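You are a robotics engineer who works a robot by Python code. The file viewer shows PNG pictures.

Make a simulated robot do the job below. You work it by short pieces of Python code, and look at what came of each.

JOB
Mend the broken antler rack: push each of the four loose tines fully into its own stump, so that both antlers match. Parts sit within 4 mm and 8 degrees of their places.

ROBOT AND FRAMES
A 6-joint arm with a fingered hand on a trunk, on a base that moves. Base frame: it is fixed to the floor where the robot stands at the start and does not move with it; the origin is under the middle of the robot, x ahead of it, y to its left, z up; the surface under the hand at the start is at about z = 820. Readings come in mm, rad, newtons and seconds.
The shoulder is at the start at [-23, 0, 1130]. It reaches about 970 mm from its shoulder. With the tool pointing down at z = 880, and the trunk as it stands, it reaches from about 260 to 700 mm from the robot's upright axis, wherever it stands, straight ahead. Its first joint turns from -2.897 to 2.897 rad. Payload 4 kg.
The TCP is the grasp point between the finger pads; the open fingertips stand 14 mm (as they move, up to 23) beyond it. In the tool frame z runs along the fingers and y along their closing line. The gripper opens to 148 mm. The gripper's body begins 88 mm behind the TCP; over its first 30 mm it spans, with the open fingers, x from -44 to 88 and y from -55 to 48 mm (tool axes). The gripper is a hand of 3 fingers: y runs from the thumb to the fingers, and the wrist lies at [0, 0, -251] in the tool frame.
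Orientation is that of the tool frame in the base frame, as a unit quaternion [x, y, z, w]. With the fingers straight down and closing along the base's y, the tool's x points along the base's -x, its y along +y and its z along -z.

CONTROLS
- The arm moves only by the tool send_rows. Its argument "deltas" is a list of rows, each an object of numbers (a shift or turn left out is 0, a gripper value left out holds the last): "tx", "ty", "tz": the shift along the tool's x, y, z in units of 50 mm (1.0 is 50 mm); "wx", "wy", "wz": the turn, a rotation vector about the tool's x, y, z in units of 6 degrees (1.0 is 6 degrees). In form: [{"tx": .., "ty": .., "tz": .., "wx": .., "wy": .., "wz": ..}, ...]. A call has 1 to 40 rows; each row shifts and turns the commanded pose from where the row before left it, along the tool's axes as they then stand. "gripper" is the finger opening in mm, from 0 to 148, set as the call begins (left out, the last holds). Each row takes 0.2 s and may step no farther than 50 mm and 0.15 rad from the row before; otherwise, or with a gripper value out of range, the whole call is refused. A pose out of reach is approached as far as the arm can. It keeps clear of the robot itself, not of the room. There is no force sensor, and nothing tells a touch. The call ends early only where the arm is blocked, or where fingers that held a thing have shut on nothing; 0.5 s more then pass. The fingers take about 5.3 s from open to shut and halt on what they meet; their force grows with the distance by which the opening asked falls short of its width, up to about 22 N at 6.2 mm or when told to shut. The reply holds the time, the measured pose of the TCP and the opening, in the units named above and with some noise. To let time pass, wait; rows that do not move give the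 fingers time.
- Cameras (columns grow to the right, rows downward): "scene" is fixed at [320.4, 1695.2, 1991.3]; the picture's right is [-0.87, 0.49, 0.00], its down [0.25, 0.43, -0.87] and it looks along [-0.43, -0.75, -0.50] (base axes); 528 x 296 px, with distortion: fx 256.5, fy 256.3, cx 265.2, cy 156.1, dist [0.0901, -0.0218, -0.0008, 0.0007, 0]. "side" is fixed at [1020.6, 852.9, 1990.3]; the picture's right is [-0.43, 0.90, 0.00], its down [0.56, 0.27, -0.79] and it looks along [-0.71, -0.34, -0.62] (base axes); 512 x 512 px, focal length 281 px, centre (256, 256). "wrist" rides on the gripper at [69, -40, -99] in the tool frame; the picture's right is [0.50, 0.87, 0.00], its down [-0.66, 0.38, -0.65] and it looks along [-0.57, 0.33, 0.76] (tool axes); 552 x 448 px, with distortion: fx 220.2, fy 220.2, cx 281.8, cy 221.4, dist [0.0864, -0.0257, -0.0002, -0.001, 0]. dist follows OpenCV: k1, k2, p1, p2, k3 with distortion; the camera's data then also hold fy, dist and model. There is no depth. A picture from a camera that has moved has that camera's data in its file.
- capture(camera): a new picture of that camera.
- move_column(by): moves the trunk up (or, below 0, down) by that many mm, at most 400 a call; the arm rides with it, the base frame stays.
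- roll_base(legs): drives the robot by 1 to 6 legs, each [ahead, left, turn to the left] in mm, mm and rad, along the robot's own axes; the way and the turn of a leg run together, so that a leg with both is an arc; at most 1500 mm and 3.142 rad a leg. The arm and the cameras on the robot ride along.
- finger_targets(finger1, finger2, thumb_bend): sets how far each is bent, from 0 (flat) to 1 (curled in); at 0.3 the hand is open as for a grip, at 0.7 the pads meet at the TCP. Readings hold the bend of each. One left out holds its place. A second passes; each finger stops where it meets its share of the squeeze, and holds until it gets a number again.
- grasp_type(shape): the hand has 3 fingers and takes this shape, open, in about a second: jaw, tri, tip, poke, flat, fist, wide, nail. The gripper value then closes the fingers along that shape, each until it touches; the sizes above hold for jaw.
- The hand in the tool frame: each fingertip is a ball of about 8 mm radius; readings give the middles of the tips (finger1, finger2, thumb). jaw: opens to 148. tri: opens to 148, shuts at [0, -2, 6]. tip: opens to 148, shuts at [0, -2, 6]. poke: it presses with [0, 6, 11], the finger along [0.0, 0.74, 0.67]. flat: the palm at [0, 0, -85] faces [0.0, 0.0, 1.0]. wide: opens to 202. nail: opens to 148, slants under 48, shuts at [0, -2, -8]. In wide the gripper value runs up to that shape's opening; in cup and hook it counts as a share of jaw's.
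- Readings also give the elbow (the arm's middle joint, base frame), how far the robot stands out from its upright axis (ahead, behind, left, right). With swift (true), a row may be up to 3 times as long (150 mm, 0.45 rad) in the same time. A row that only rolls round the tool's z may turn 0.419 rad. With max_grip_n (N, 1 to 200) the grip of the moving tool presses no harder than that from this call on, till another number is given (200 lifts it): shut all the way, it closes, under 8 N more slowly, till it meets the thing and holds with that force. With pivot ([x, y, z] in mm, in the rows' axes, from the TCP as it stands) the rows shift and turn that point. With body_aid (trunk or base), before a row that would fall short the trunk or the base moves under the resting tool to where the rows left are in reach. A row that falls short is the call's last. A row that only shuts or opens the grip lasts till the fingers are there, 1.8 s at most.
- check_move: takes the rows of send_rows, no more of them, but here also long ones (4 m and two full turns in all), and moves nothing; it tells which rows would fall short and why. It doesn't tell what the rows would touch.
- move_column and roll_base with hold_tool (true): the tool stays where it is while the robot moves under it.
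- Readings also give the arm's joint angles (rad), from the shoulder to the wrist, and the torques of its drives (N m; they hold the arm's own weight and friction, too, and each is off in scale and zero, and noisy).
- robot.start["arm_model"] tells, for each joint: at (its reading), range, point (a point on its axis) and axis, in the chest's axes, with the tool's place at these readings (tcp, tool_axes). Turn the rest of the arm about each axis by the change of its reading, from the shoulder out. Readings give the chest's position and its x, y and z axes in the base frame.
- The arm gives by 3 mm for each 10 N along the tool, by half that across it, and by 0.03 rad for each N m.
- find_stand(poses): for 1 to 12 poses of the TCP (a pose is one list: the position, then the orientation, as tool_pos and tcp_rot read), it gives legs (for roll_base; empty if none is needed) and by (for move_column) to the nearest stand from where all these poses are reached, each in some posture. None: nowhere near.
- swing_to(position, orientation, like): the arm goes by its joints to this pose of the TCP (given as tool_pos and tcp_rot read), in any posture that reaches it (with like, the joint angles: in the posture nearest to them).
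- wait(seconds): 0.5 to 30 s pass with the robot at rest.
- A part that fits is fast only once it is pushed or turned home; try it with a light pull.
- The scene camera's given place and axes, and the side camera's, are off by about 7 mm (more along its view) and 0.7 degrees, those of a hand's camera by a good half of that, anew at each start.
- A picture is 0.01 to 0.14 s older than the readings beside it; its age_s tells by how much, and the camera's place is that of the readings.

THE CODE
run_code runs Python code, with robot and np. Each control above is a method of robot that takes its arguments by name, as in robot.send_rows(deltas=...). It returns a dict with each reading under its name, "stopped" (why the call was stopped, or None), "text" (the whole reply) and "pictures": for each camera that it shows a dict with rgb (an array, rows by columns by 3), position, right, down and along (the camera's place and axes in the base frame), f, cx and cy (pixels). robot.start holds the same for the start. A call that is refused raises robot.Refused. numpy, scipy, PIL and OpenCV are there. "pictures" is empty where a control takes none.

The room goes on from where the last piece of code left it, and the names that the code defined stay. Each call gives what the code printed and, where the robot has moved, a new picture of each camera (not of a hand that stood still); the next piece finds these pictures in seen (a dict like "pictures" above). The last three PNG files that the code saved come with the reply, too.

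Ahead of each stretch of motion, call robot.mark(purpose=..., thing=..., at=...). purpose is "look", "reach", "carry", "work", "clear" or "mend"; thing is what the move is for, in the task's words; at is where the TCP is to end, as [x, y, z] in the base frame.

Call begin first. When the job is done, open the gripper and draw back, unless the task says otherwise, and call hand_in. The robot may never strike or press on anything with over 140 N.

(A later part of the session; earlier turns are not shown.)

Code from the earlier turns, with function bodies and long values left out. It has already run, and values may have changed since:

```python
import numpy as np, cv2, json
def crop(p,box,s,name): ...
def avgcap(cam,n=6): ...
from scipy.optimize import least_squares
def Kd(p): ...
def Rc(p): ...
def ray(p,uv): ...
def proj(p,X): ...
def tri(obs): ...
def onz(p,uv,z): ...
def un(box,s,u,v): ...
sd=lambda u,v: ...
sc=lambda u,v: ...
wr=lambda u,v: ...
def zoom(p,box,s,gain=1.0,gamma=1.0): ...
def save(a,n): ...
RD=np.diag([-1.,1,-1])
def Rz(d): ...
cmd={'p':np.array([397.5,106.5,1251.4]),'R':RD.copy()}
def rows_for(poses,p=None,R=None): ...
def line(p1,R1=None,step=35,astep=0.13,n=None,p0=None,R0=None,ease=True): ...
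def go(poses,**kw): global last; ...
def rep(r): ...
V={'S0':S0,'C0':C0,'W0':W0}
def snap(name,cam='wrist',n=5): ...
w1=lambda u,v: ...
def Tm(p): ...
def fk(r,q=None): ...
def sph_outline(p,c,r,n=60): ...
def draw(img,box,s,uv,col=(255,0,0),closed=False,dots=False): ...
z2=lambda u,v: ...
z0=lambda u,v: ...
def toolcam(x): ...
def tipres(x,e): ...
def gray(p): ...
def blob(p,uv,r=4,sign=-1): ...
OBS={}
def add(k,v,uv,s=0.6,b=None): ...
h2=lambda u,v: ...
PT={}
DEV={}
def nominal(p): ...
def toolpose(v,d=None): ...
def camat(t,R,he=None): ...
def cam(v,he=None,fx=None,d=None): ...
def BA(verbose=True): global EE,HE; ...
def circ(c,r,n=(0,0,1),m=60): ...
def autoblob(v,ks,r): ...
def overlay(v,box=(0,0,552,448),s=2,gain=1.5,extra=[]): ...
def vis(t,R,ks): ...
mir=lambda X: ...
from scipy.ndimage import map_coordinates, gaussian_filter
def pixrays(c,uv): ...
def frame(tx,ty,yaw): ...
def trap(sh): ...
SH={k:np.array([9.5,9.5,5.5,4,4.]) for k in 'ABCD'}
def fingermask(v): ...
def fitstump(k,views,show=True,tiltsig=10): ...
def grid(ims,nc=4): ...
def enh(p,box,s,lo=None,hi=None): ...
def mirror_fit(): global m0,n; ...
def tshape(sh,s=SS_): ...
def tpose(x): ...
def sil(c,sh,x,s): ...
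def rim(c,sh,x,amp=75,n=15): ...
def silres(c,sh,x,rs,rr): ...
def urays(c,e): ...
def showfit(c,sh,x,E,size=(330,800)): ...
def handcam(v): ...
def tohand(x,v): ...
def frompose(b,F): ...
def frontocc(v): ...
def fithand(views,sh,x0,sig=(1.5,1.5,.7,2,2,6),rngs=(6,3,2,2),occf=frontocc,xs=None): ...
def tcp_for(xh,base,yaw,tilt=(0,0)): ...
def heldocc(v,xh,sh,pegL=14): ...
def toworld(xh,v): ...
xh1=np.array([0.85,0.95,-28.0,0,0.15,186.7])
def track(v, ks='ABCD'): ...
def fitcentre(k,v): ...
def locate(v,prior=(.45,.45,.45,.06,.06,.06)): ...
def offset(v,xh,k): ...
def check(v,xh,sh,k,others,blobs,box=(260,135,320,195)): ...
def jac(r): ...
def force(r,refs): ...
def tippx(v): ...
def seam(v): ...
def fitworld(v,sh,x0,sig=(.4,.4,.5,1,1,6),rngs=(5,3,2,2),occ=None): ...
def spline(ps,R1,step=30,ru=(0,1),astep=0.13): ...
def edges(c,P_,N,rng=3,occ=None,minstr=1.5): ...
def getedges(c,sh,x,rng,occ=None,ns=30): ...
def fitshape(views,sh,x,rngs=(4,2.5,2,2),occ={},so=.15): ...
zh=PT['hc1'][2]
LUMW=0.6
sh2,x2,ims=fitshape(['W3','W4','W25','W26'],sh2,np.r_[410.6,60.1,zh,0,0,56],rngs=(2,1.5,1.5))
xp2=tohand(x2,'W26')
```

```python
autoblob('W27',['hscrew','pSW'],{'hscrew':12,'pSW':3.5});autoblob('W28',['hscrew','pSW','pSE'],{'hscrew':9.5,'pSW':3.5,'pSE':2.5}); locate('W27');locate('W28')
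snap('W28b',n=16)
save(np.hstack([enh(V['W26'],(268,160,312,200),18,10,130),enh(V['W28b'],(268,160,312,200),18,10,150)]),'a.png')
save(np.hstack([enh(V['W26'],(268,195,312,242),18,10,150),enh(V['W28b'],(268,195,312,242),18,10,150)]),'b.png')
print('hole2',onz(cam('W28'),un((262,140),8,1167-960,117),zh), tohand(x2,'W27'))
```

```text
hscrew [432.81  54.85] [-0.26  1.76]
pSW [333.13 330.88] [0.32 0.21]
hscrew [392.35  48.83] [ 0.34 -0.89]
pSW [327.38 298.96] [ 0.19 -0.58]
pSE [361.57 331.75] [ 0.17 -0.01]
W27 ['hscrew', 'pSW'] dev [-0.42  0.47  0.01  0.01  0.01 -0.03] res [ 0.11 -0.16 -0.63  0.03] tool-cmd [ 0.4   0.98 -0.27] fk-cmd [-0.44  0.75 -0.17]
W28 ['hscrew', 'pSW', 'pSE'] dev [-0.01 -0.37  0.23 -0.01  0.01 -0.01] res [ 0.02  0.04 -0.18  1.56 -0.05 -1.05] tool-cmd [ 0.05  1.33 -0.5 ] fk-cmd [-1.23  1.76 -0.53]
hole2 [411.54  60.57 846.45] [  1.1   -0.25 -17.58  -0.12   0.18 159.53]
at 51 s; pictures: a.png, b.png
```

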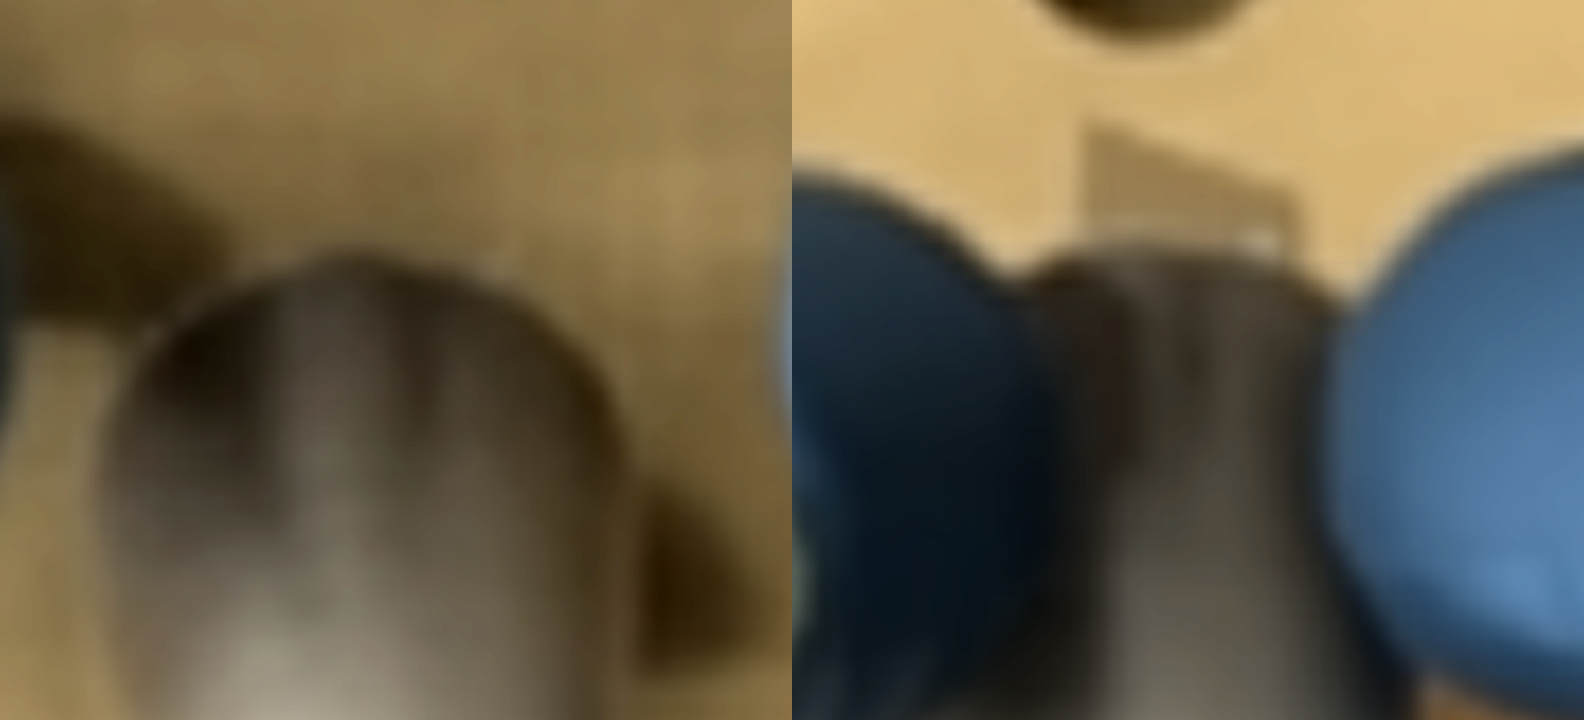

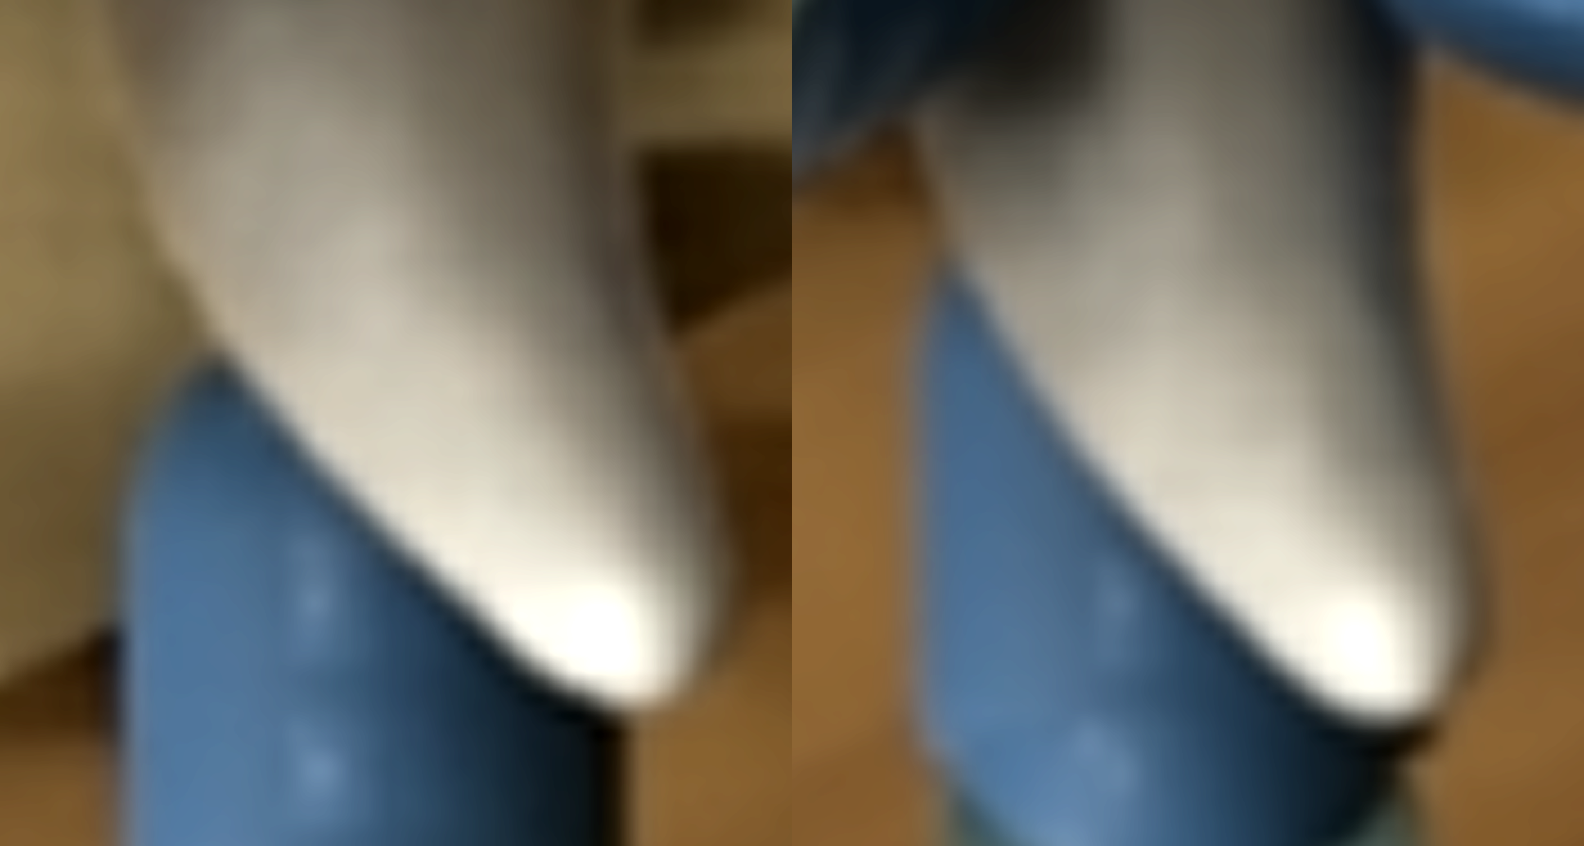

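```python
c=handcam('W28b')
def fitline(c,a,b,n=12,f=(.15,.85)):
    g=c['rgbf'].mean(-1); a,b=np.array(a),np.array(b); t=(b-a)/np.linalg.norm(b-a); nn=np.array([-t[1],t[0]]); ts=np.arange(-1.6,1.61,.05); E=[]
    for s in np.linspace(*f,n):
        q=a+(b-a)*s+ts[:,None]*nn; I=map_coordinates(g,[q[:,1],q[:,0]],order=3); G=np.abs(np.gradient(I)); w=np.clip(G-.4*G.max(),0,None); E.append((q*w[:,None]).sum(0)/w.sum())
    E=np.array(E); m=E.mean(0); d=np.linalg.svd(E-m)[2][0]; return m+d*((a-m)@d),m+d*((b-m)@d)
A_,B_=un((268,160),18,1085-792,115),un((268,160),18,1300-792,192)
A2,B2=fitline(c,A_,B_);print(A_,B_,A2,B2)
for L in(12,14,16):
    a,b=onz(c,A2,-17.6-L),onz(c,B2,-17.6-L); d=b-a; nn=np.array([-d[1],d[0],0])/np.linalg.norm(d); print(L,a,b,'w',np.linalg.norm(d),'normal',np.degrees(np.arctan2(nn[1],nn[0]))%360,'axis',[((a+b)/2-nn*k)[:2] for k in(3.2,3.6)])
LUMW=0.6
xp=tohand(x2,'W27'); xp[5]+=9
def frontocc2(v):
    m=fingermask(v).copy(); m[208:352,265:330]=0; return m
_=fithand(['W26'],sh2,tohand(x2,'W26'),rngs=(2,1.5),occf=frontocc2,sig=(.7,.7,.4,1.5,1.5,4))
xh,ims=fithand(['W27','W28b'],sh2,xp,rngs=(3,2,1.5),occf=frontocc2,sig=(.7,.7,.4,1.5,1.5,4)); save(np.hstack(ims),'a.png')
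mirror_fit()
# first tine's corner for reference
c=handcam('W6')
for L in(12,14,16):
    q=onz(c,un((240,110),10,498,503),-28-L)-np.r_[xh1[:2],0]; print(L,(Rz(-252)@q)[:2])
```

```text
[283.81 165.92] [295.75 170.19] [283.79 165.96] [295.69 170.36]
12 [ -4.11  -5.6  -29.6 ] [ -5.29   2.66 -29.6 ] w 8.345200254331933 normal 188.17360948353434 axis [array([-1.53, -1.02]), array([-1.14, -0.96])]
14 [ -3.23  -5.06 -31.6 ] [ -4.44   3.33 -31.6 ] w 8.473921805581584 normal 188.17360948353434 axis [array([-0.67, -0.41]), array([-0.27, -0.35])]
16 [ -2.36  -4.51 -33.6 ] [ -3.58   4.   -33.6 ] w 8.602643356831239 normal 188.17360948353434 axis [array([0.2, 0.2]), array([0.59, 0.26])]
['W26'] prior [  1.28   0.04 -17.8   -0.04   0.21 159.5 ] 
   fit [  0.69  -0.42 -15.58   0.98  -1.01 160.89] [0.36 0.22 0.74 0.78 0.45 3.59] rms 0.5775871670085084
['W27', 'W28b'] prior [  1.1   -0.25 -17.58  -0.12   0.18 168.53] 
   fit [  0.9   -0.66 -16.91  -0.65   1.07 169.08] [0.34 0.23 0.64 0.82 0.39 3.46] rms 0.5880708330198257
mirror yaw [np.float64(56.29156995505652), np.float64(56.064794161249374), np.float64(56.12660071449813)] [np.float64(279.83494535844136), np.float64(280.328153148447), np.float64(280.06962382621106)]
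g1tip [ 621.51 -141.16 1021.46] [-4.04  8.66 42.74] 9.558330783901525 114.99369584145676
g2tip [ 593.93 -200.1  1155.67] [ -1.54  25.59 139.31] 25.64060915138819 93.44500350822251
g3tip [ 516.05 -222.53 1133.12] [  3.44  21.15 103.89] 21.433177444858625 80.75862921674606
g4tip [ 457.08 -191.31 1098.52] [ 4.7  13.42 70.46] 14.221942888194825 70.71881072337939
12 [ 4.48 -4.99]
14 [ 3.7  -4.41]
16 [ 2.93 -3.83]
at 51 s; pictures: a.png
```

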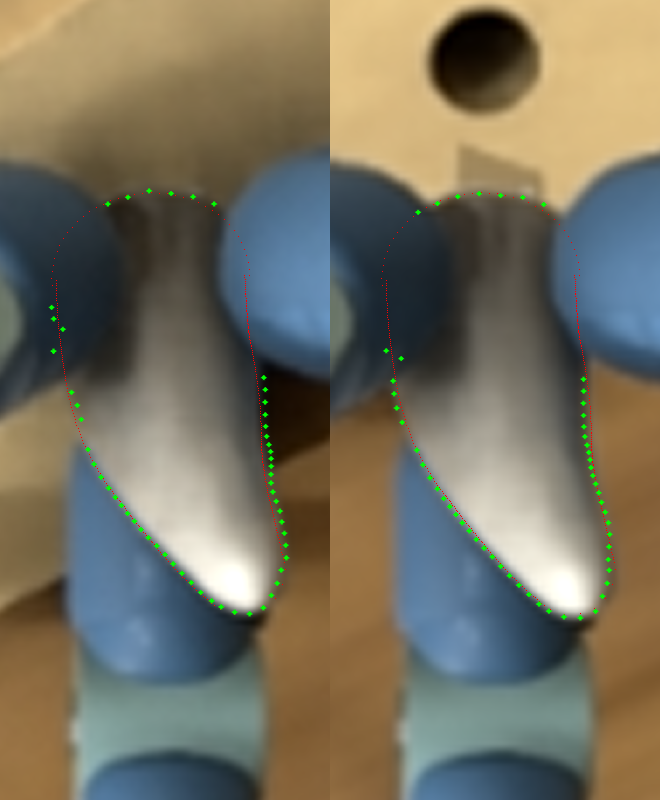

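```python
YS=146.3
xh2=np.array([0.1,-0.35,-17.6,0,0,188.2])   # yaw here is that of the peg's wide side
p,R=tcp_for(xh2,PT['stA']+[0,0,40],YS)
path=spline([[415,56,990],[520,-45,1060],[610,-135,1070],p],R,step=28)
print(robot.check_move(deltas=rows_for(path+[(p-[0,0,50],R)]))['text'])
go(path)
snap('W29'); heldocc('W29',xh2,sh2)
save(overlay('W29'),'a.png'); save(zoom(V['W29'],(255,130,325,210),12,1.4),'b.png')
```

```text
every row is in reach
fingertips at the last pose, as now bent (base frame): [[621.0, -135.0, 982.0], [639.0, -151.0, 982.0], [617.0, -158.0, 983.0]]
t 54.2 stop None cmd [ 625.71 -149.5  1036.32] meas-cmd [ 0.89 -0.2   0.48] rot [0.3  0.13 0.21] open 13.5
   tips [[12.0, 6.4, 4.6], [-11.3, 7.6, 6.2], [0.0, -12.3, 5.1]] q [0.236, 0.792, 0.0, 0.88, 0.033, 1.347, -1.084] tau [1.66, -25.21, -0.18, -7.9, -0.27, 0.05, -0.04] base [-0.5, -0.1, 0.002]
at 54 s; pictures: scene, wrist, side, a.png, b.png
```

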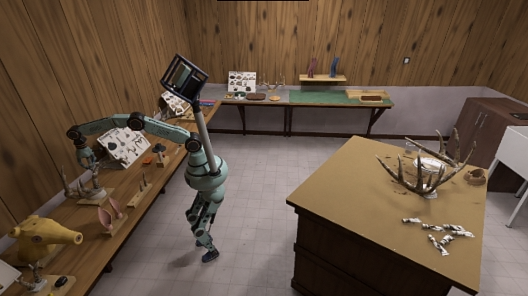

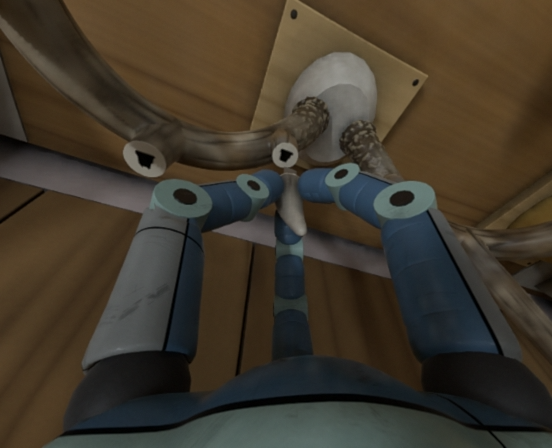

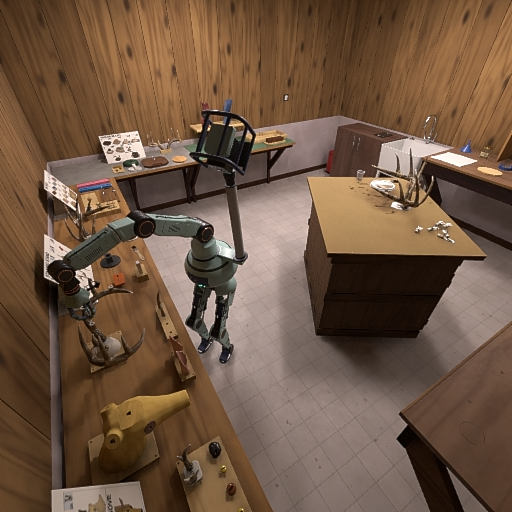

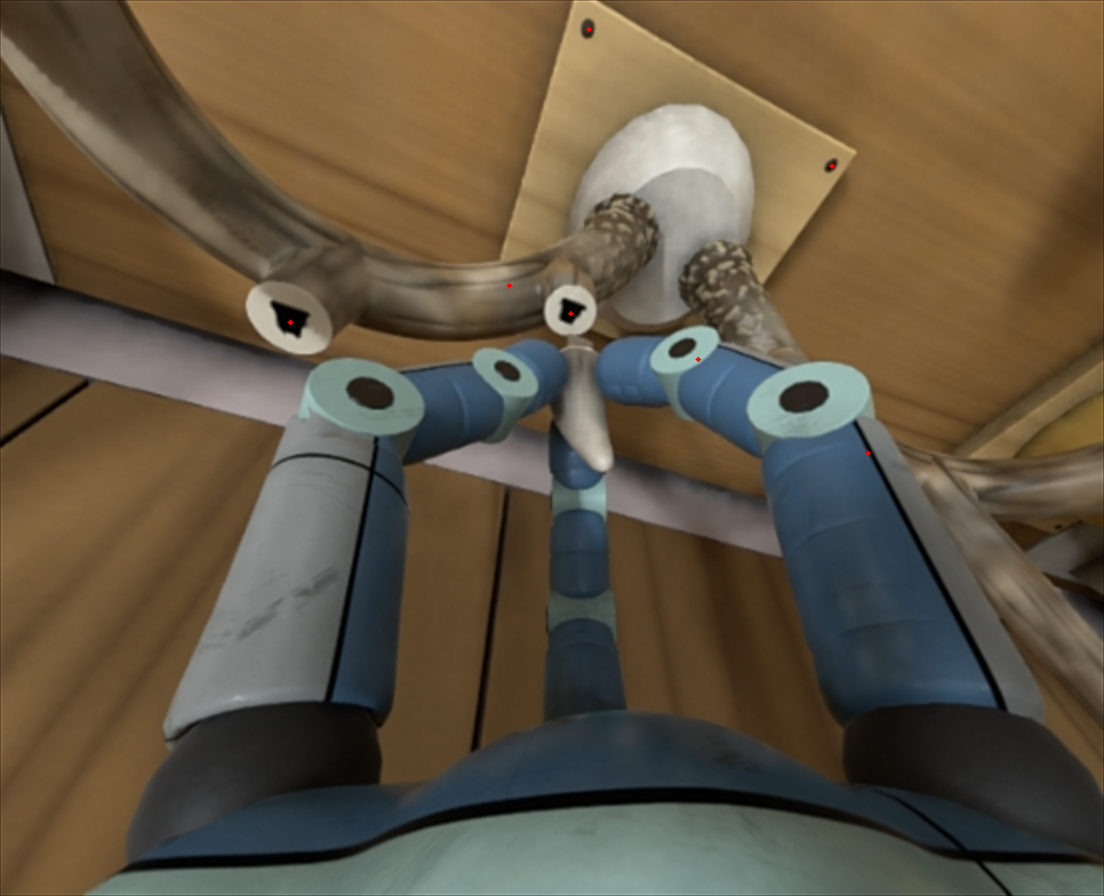

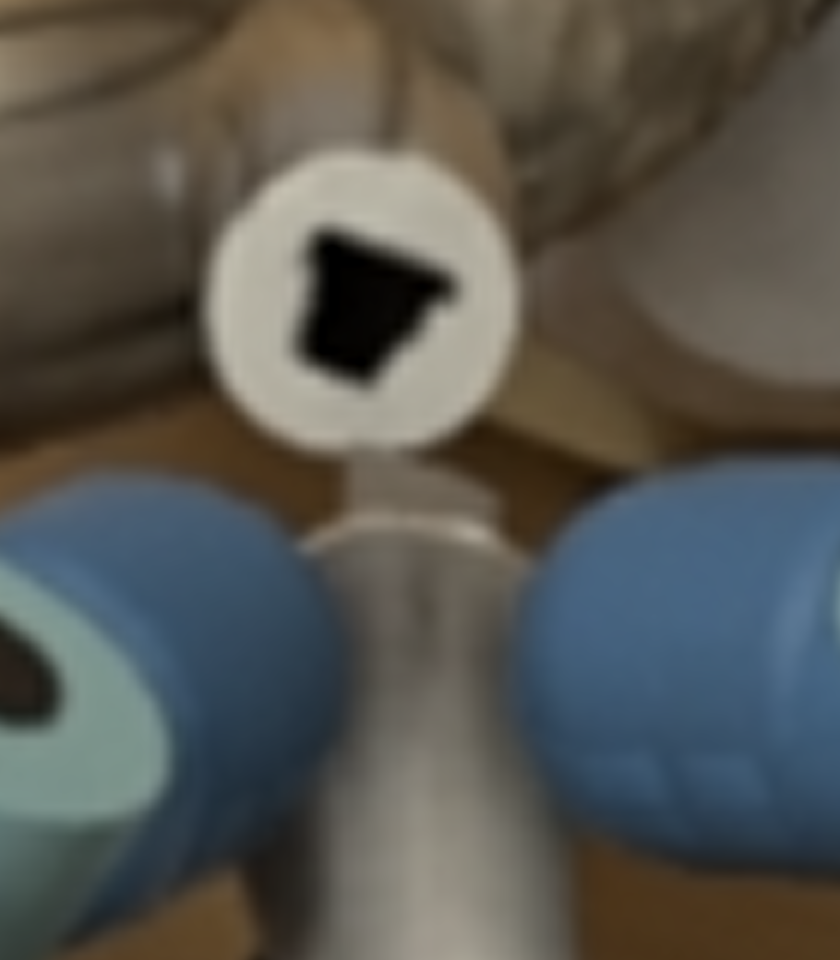

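```python
autoblob('W29',['pSW','pNW'],{'pSW':6.5,'pNW':5.5}); track('W29','AB'); BA(False)
ims=fitstump('A',['W9','W23','W29'])+fitstump('B',['W7','W9','W29']); BA(False); save(grid(ims,3),'c.png')
print(PT['stA'],PT['stB'],toolpose('W29')[0]-cmd['p'],onz(cam('W29'),OBS['stA']['W29'][0],PT['stA'][2])-PT['stA'])
o=offset('W29',xh2,'A')
go(line(cmd['p']-o+[0,0,17.5],step=7))
o=check('W30',xh2,sh2,'A','AB',[],box=(262,145,317,200)); autoblob('W30',['pSW','pNW'],{'pSW':7,'pNW':6}); locate('W30'); o=offset('W30',xh2,'A')
```

```text
pSW [294.04  14.18] [-0.56 -0.09]
pNW [415.51  82.52] [-0.42 -0.17]
A W29 off [-0.76 -0.09  0.  ]
B W29 off [-0.4   0.23  0.  ]
cost 72.22596382163132 492 HE [-7.54 -1.21 -1.16  0.46 -0.33 -0.23] [0.22 0.2  1.11 0.04 0.05 0.04] [-0.82  9.    0.57] {'S': array([2.23, 0.32, 2.28, 0.32, 0.04, 0.04]), 'C': array([ 3.3 ,  5.01, -1.54,  0.72,  0.6 ,  0.27])}
A [ 625.18 -149.93  979.06] tilt,yaw [ -0.6   -1.89 145.98] [0.24 0.27 0.28] shape [9.88 9.77 4.74 4.07 4.48 0.61] off [ 0.02  0.   -0.01 -0.01 -0.09  0.02] rms 5.73936254089768
B [ 595.46 -225.78 1016.25] tilt,yaw [ -0.08  -1.36 143.67] [0.24 0.25 0.37] shape [10.65 10.16  4.78  4.94  4.02  0.73] off [ 0.14 -0.25  0.31 -0.27  0.13 -0.22] rms 17.08211490245715
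cost 73.52913012525069 492 HE [-7.54 -1.22 -1.16  0.46 -0.33 -0.23] [0.22 0.2  1.11 0.04 0.05 0.04] [-0.82  9.    0.57] {'S': array([2.25, 0.34, 2.3 , 0.32, 0.04, 0.04]), 'C': array([ 3.29,  5.03, -1.54,  0.72,  0.6 ,  0.27])}
[ 625.16 -149.92  979.08] [ 595.55 -225.87 1016.33] [0.16 1.04 0.69] [-0.08  0.03  0.  ]
tine foot - stump [ 0.51  1.21 40.33] tilt,yaw [  0.24   0.11 146.48]
t 55.5 stop None cmd [ 625.2  -150.7  1013.49] meas-cmd [-0.3   0.5   0.91] rot [0.26 0.03 0.17] open 13.5
   tips [[12.0, 6.4, 4.6], [-11.3, 7.6, 6.2], [0.0, -12.3, 5.1]] q [0.236, 0.803, 0.0, 0.922, 0.033, 1.293, -1.084] tau [1.84, -24.65, -0.02, -7.68, -0.18, 0.0, -0.02] base [-0.5, -0.1, 0.002]
A W30 off [-0.37  0.    0.  ]
B W30 off [-0.12 -0.32  0.  ]
W30 ['stA', 'stB'] dev [ 0.35  0.   -0.24  0.02 -0.03 -0.04] res [-0.15  1.19  0.14 -0.77] tool-cmd [0.04 1.49 2.19] fk-cmd [-0.75  0.97  1.85]
tine foot - stump [-0.07  0.45 19.  ] tilt,yaw [  0.24  -0.03 146.32]
pSW [295.46  13.64] [0.17 0.67]
pNW [425.1   85.83] [0.06 0.77]
W30 ['pSW', 'pNW', 'stA', 'stB'] dev [ 0.25  0.06 -0.28 -0.    0.05  0.01] res [-0.   -0.49 -0.52 -1.02 -0.2   2.76  0.35 -0.69] tool-cmd [-0.06  1.55  2.15] fk-cmd [-0.75  0.97  1.85]
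tine foot - stump [-0.2   0.5  18.96] tilt,yaw [  0.21   0.05 146.38]
at 55 s; pictures: scene, wrist, side, c.png, a.png
```

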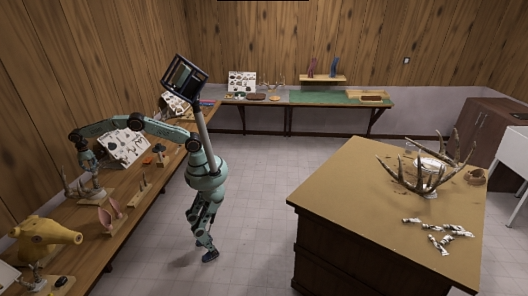

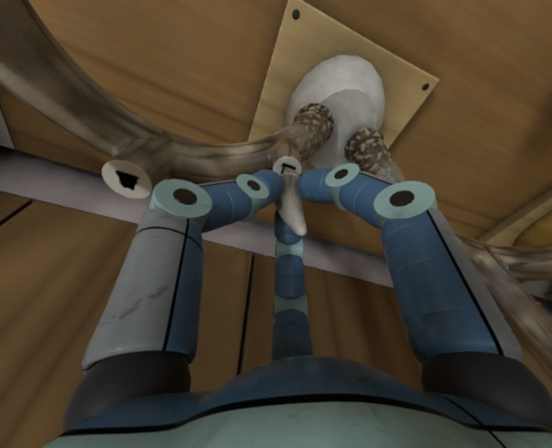

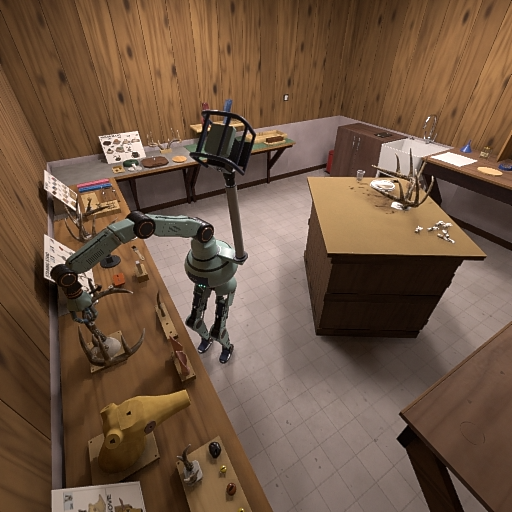

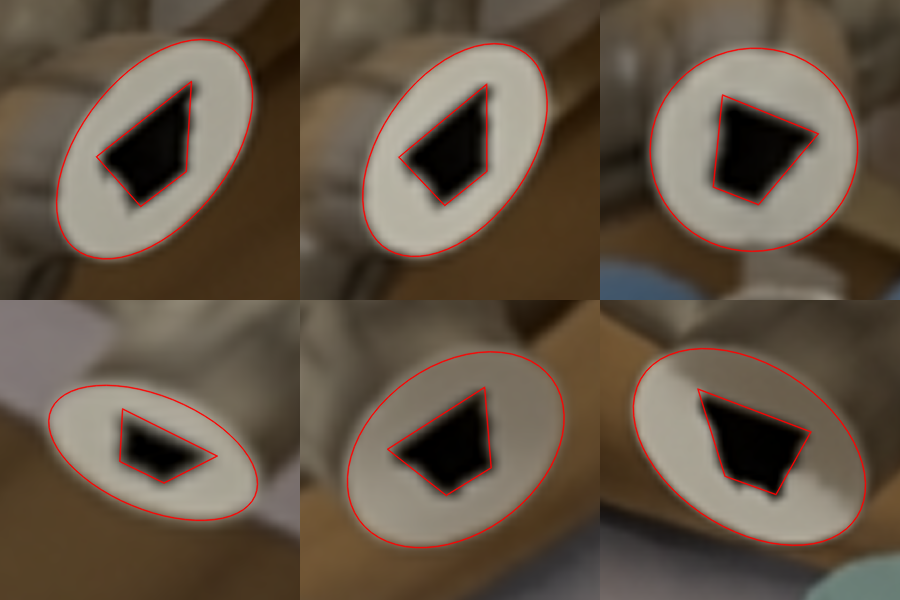

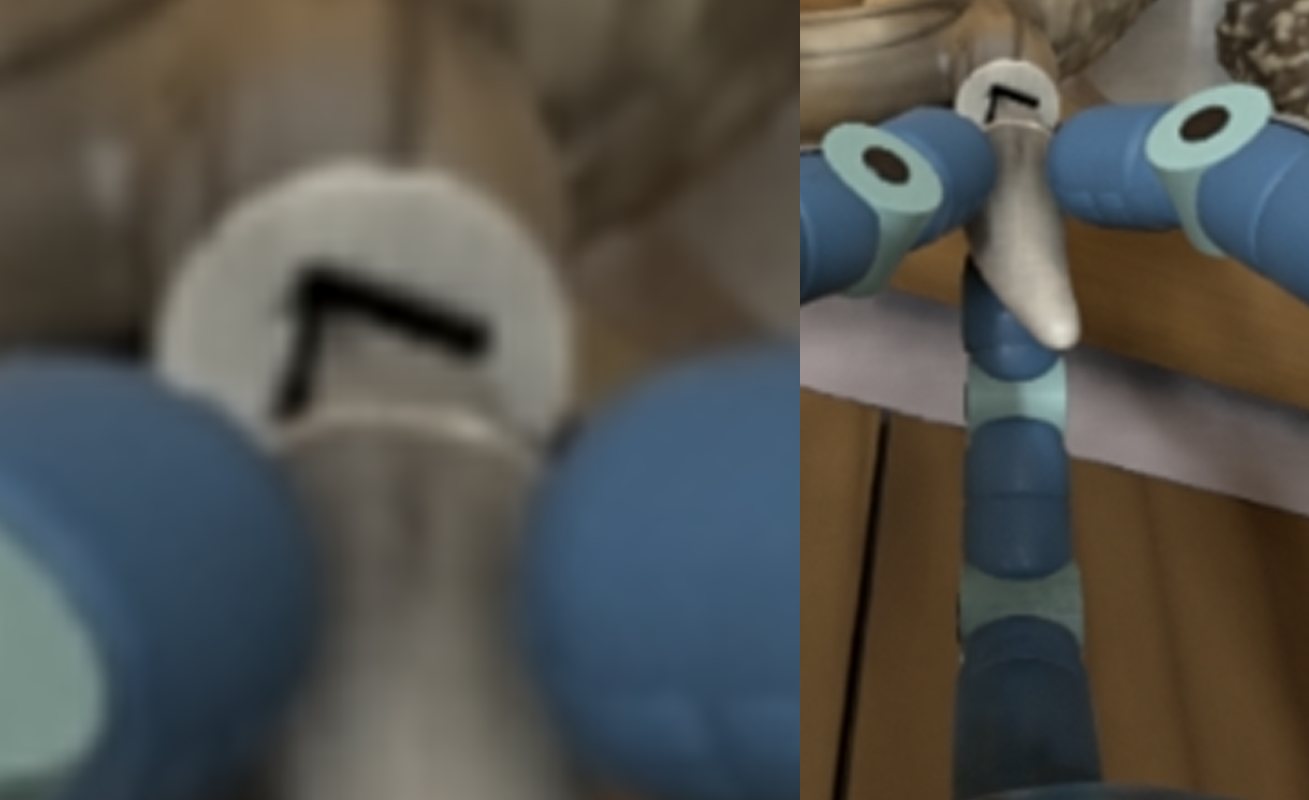

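```python
SH['B']=np.array([10.89,9.63,4.78,4.01,4.4])
for v in('W29','W30'): OBS['stB'][v]=(OBS['stB'][v][0],.5)
robot.mark(purpose='work',thing='push the shortest tine into its stump',at=[625.4,-150,996.7])
refs=[V['W29']['rd'],V['W30']['rd']]
a=cmd['p']+[.2,-.45,-2.5]
r=go(line(a,n=1)+line(a-[0,0,8],p0=a,step=2,ease=False)); F=force(r,refs); print('F',F)
def check(v,xh,sh,k,others,blobs,box=(260,135,320,195)):
    snap(v); heldocc(v,xh,sh); track(v,others)
    if blobs: autoblob(v,list(blobs),blobs)
    locate(v); o=offset(v,xh,k)
    save(np.hstack([zoom(V[v],box,800.5/(box[3]-box[1]),1.4)[:800],zoom(V[v],(230,140,370,360),800.5/220,1.6)[:800]]),'a.png'); return o
BA_={'pSW':7.5,'pNW':6.5}
o=check('W31',xh2,sh2,'A','B',BA_,box=(262,145,317,200))
if F[2]>-2.2:
    e=cmd['p']-[0,0,o[2]+9]
    r=go(line(e,step=2.7,ease=False)+line(e,p0=e,n=1)); print('F',force(r,refs+[V['W31']['rd']]))
    o=check('W32',xh2,sh2,'A','B',BA_,box=(262,145,317,200))
```

```text
t 56.9 stop None cmd [ 625.4  -151.15 1002.99] meas-cmd [0.2  1.55 1.21] rot [0.26 0.03 0.17] open 13.5
   tips [[12.0, 6.4, 4.6], [-11.3, 7.6, 6.2], [0.0, -12.3, 5.1]] q [0.236, 0.815, 0.0, 0.934, 0.035, 1.271, -1.086] tau [1.56, -25.49, 0.02, -7.59, -0.2, 0.0, -0.06] base [-0.5, -0.1, 0.002]
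F [0.05 0.12 0.44]
B W31 off [-0.73 -0.01  0.  ]
pSW [296.87  14.68] [ 0.22 -1.46]
pNW [430.51  89.31] [ 1.01 -0.94]
W31 ['pSW', 'pNW', 'stB'] dev [ 0.84 -0.23 -0.31 -0.05  0.01 -0.01] res [ 0.36 -0.14 -0.9  -0.06  0.1   0.17] tool-cmd [0.04 1.53 1.28] fk-cmd [-0.63  1.41  0.27]
tine foot - stump [0.11 0.01 7.59] tilt,yaw [  0.14   0.03 146.44]
t 58.6 stop None cmd [ 625.4  -151.15  986.4 ] meas-cmd [-0.5   1.25  8.2 ] rot [ 0.09 -0.4   0.06] open 14.3
   tips [[12.0, 6.4, 4.6], [-11.7, 6.7, 4.8], [0.0, -12.3, 5.1]] q [0.234, 0.817, 0.0, 0.958, 0.033, 1.237, -1.086] tau [1.83, -15.48, 0.14, -2.48, -0.23, 0.08, -0.05] base [-0.5, -0.1, 0.002]
F [ -0.22  -0.07 -14.63]
B W32 off [-0.34  1.47  0.  ]
pSW [297.08  12.66] [ 0.92 -0.15]
pNW [435.96  90.48] [ 0.99 -0.38]
W32 ['pSW', 'pNW', 'stB'] dev [ 0.01 -0.82  0.53 -0.04  0.03 -0.02] res [ 0.65 -0.44 -0.87  0.11 -0.15  0.27] tool-cmd [-0.73  1.57  8.24] fk-cmd [-1.78  2.8   8.1 ]
tine foot - stump [-0.54  0.02 -2.04] tilt,yaw [  0.04  -0.36 146.43]
at 59 s; pictures: scene, wrist, side, a.png
```

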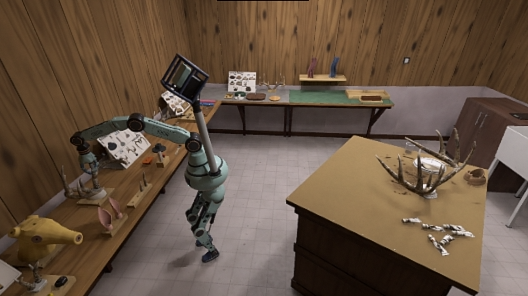

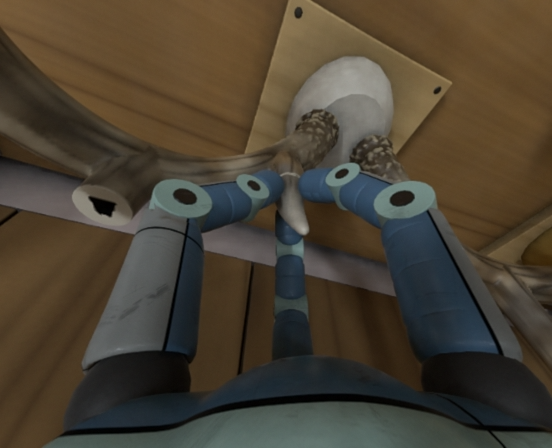

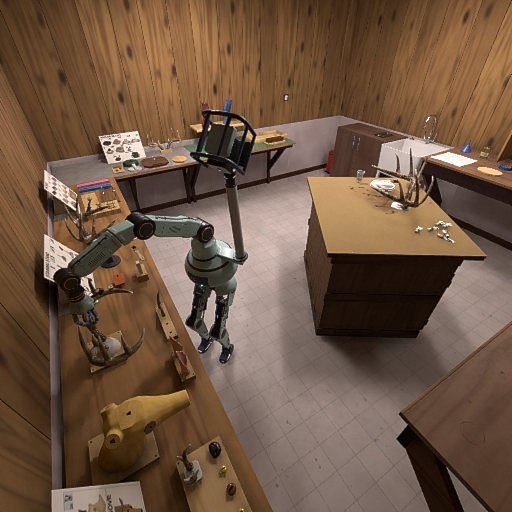

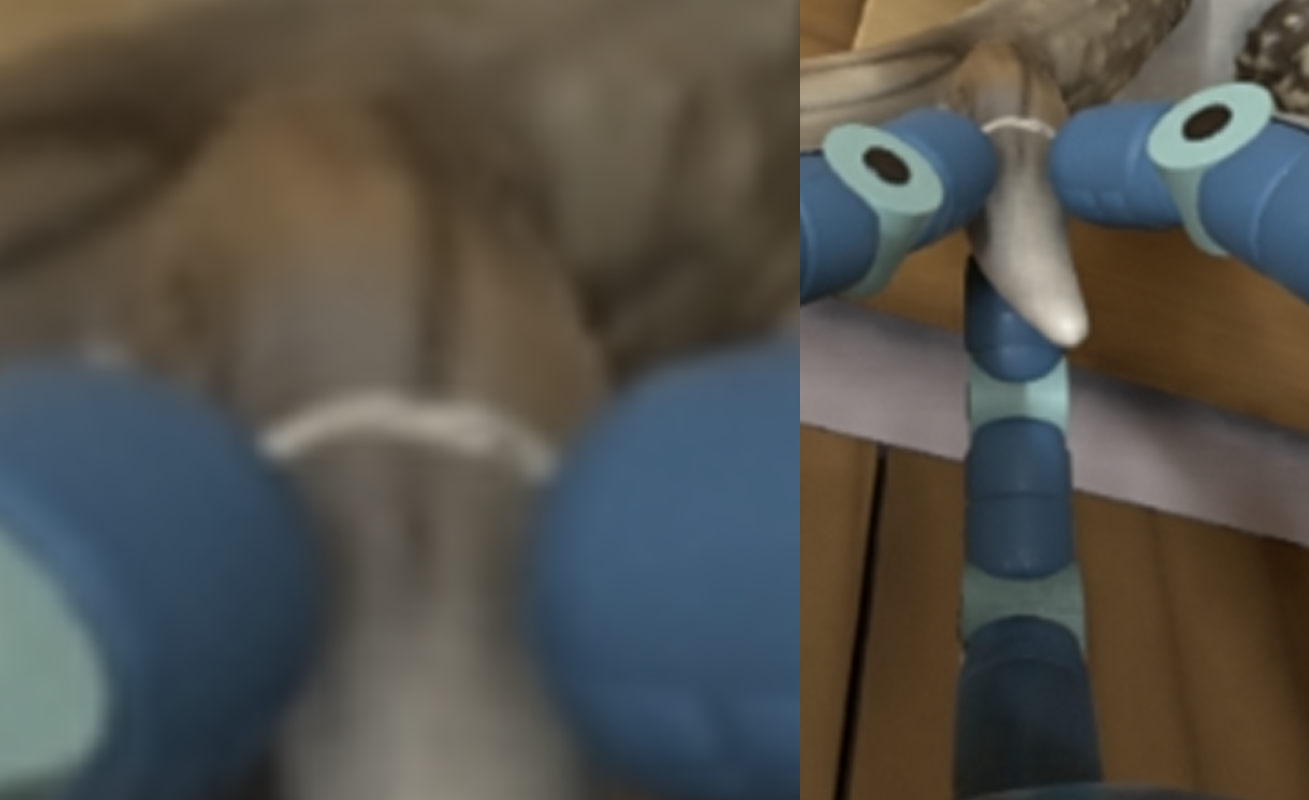

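```python
refs+=[V['W31']['rd']]
r=go(line([625.4,-151.15,996.0],step=2.7,ease=False)); print('F',force(r,refs))
o=check('W33',xh2,sh2,'A','B',BA_,box=(262,145,317,200))
```

```text
t 59.9 stop None cmd [ 625.4  -151.15  996.  ] meas-cmd [-0.8   1.05  0.4 ] rot [0.   0.   0.06] open 14.2
   tips [[11.8, 7.0, 6.0], [-12.3, 7.3, 5.2], [0.0, -12.3, 5.1]] q [0.236, 0.817, 0.0, 0.949, 0.035, 1.251, -1.086] tau [1.71, -25.14, 0.16, -8.01, -0.15, 0.18, 0.0] base [-0.5, -0.1, 0.002]
F [-0.51  0.36  0.49]
B W33 off [-0.27  0.08  0.  ]
pSW [298.26  13.59] [-0.62  0.19]
pNW [435.96  90.18] [-0.87  0.25]
W33 ['pSW', 'pNW', 'stB'] dev [-0.    0.4   0.45  0.02  0.01  0.03] res [ 0.36  0.27  0.17 -0.55 -0.08  0.14] tool-cmd [-0.44  1.54  0.86] fk-cmd [-0.84  2.28  1.62]
tine foot - stump [-0.37  0.02  0.19] tilt,yaw [  0.13   0.03 146.36]
at 60 s; pictures: scene, wrist, side, a.png
```

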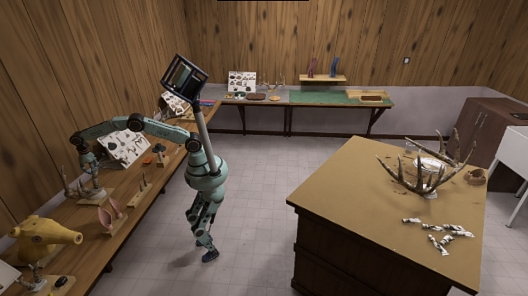

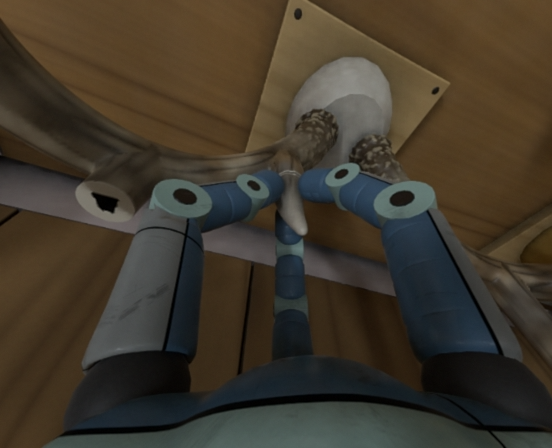

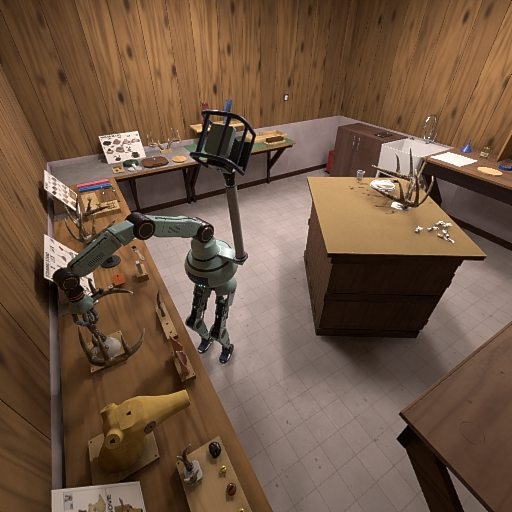

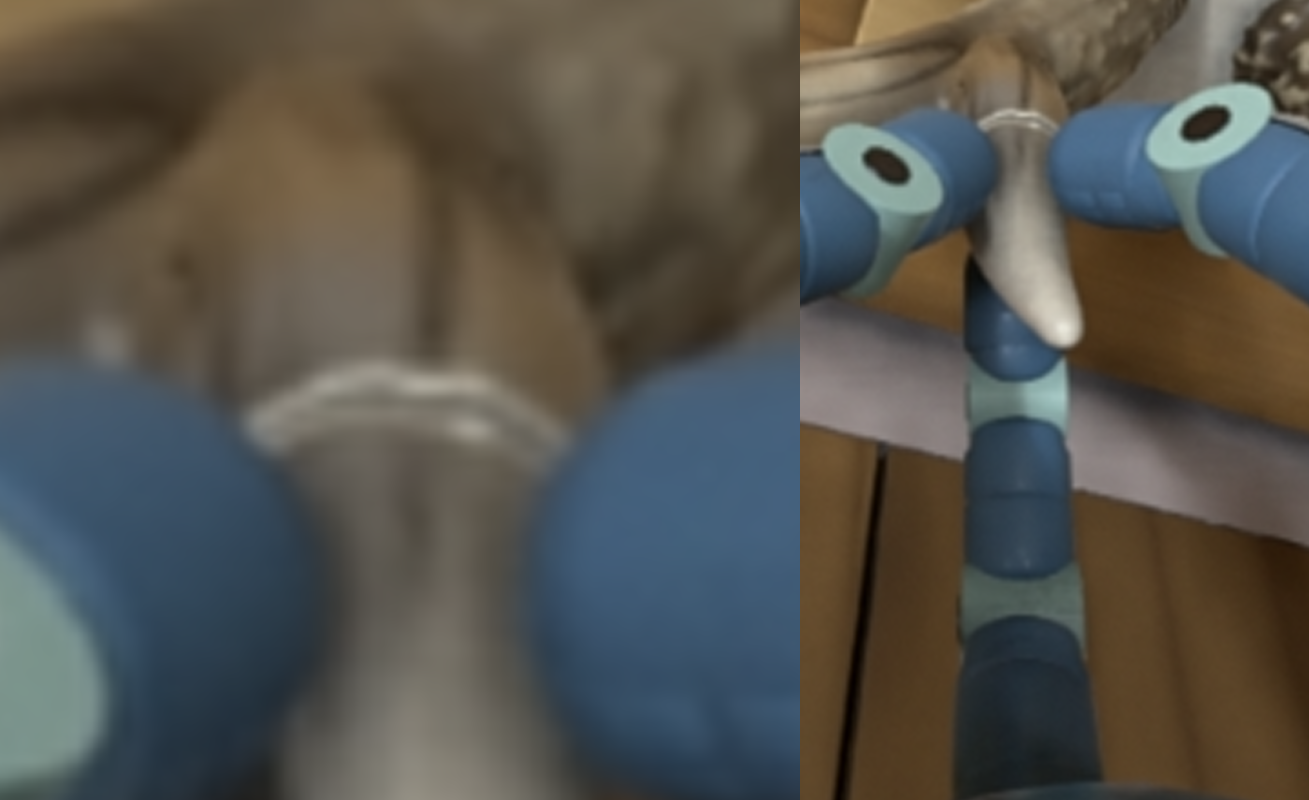

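```python
r=go(line([625.6,-151.15,988.5],step=2.7,ease=False)); print('F',force(r,refs))
r=go(line([625.6,-151.15,993],n=2)); print('F',force(r,refs))
o=check('W34',xh2,sh2,'A','B',BA_,box=(262,145,317,200))
robot.mark(purpose='clear',thing='shortest tine in its stump',at=[623,-148,1050])
go(line(cmd['p'],n=2)+line([623,-148,1050],step=14),gripper=56)
snap('W35'); autoblob('W35',['pSW','pNW'],6); locate('W35')
save(zoom(V['W35'],(250,115,330,195),10,1.4),'b.png')
ks=['t3tip','t4tip','t4base','hscrew','pSW','stD','beamtip']; PT['t4base']=np.array([344.5,-39.5,zh])
for t in ([450,-80,1110],[420,-65,1100],[390,-50,1090]):
    for y in (-90,-105,-120): print(t,y,vis(t,Rz(y)@RD,ks))
```

```text
t 60.7 stop None cmd [ 625.6  -151.15  988.5 ] meas-cmd [0.8  2.15 6.  ] rot [ 0.13 -0.3  -0.04] open 14.2
   tips [[11.8, 7.0, 6.0], [-12.3, 7.3, 5.2], [0.0, -12.3, 5.1]] q [0.236, 0.82, 0.0, 0.951, 0.035, 1.243, -1.086] tau [2.1, -19.02, 0.16, -4.92, -0.36, -0.43, -0.05] base [-0.5, -0.1, 0.002]
F [ 1.6  -1.03 -9.61]
t 61.4 stop None cmd [ 625.6  -151.15  993.  ] meas-cmd [0.8  2.15 2.  ] rot [ 0.17 -0.19 -0.04] open 14.2
   tips [[11.8, 7.0, 6.0], [-12.3, 7.3, 5.2], [0.0, -12.3, 5.1]] q [0.236, 0.817, 0.0, 0.953, 0.035, 1.246, -1.086] tau [1.8, -22.53, 0.24, -6.47, -0.31, 0.1, -0.07] base [-0.5, -0.1, 0.002]
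F [-0.38 -0.28 -3.7 ]
B W34 off [-0.16  0.48  0.  ]
pSW [297.76  12.83] [0.06 0.8 ]
pNW [436.23  89.9 ] [-0.29  0.73]
W34 ['pSW', 'pNW', 'stB'] dev [-0.22  0.06  0.4  -0.02  0.08  0.05] res [ 0.27 -0.23 -0.32 -0.74 -0.    0.35] tool-cmd [-0.77  1.39  2.47] fk-cmd [-0.29  0.94  2.03]
tine foot - stump [-0.47 -0.12 -1.2 ] tilt,yaw [  0.17  -0.06 146.38]
t 64.3 stop None cmd [ 623. -148. 1050.] meas-cmd [-1.   0.8  0.5] rot [ 0.11 -0.04  0.17] open 57.5
   tips [[30.8, 18.6, 5.2], [-31.0, 18.3, 6.2], [0.0, -35.9, 4.8]] q [0.234, 0.771, 0.0, 0.878, 0.033, 1.368, -1.08] tau [1.87, -23.89, -0.17, -8.1, -0.11, 0.15, -0.08] base [-0.5, -0.1, 0.002]
pSW [292.57  18.43] [-1.04 -0.04]
pNW [408.3   82.76] [-0.77 -0.17]
W35 ['pSW', 'pNW'] dev [ 0.18  0.71  0.05  0.04 -0.01 -0.03] res [ 0.68 -0.13 -0.06  0.24] tool-cmd [-0.4   1.3   1.83] fk-cmd [0.3  1.19 1.29]
[450, -80, 1110] -90 pSW(322,151;12) stD(233,236;13) beamtip(256,136;32)
[450, -80, 1110] -105 t4base(207,25;24) pSW(336,139;24) stD(260,243;14) beamtip(258,144;26)
[450, -80, 1110] -120 t3tip(199,8;8) t4tip(140,36;34) t4base(201,53;51) pSW(349,123;39) beamtip(261,151;19)
[420, -65, 1100] -90 t3tip(273,7;8) t4base(240,33;32) stD(250,258;23)
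[420, -65, 1100] -105 t3tip(251,16;15) t4tip(194,30;29) t4base(230,51;49) pSW(350,154;8) beamtip(286,172;5)
[420, -65, 1100] -120 t3tip(233,31;31) t4tip(182,64;61) t4base(226,69;67) pSW(367,134;28)
[390, -50, 1090] -90 t3tip(293,50;48) t4tip(247,55;53) t4base(257,65;62) stD(266,279;7)
[390, -50, 1090] -105 t3tip(279,49;48) t4tip(231,71;69) t4base(252,75;72)
[390, -50, 1090] -120 t3tip(265,54;52) t4tip(222,90;79) t4base(249,85;82) pSW(385,146;23) stD(336,274;10)
at 64 s; pictures: scene, wrist, side, a.png, b.png
```

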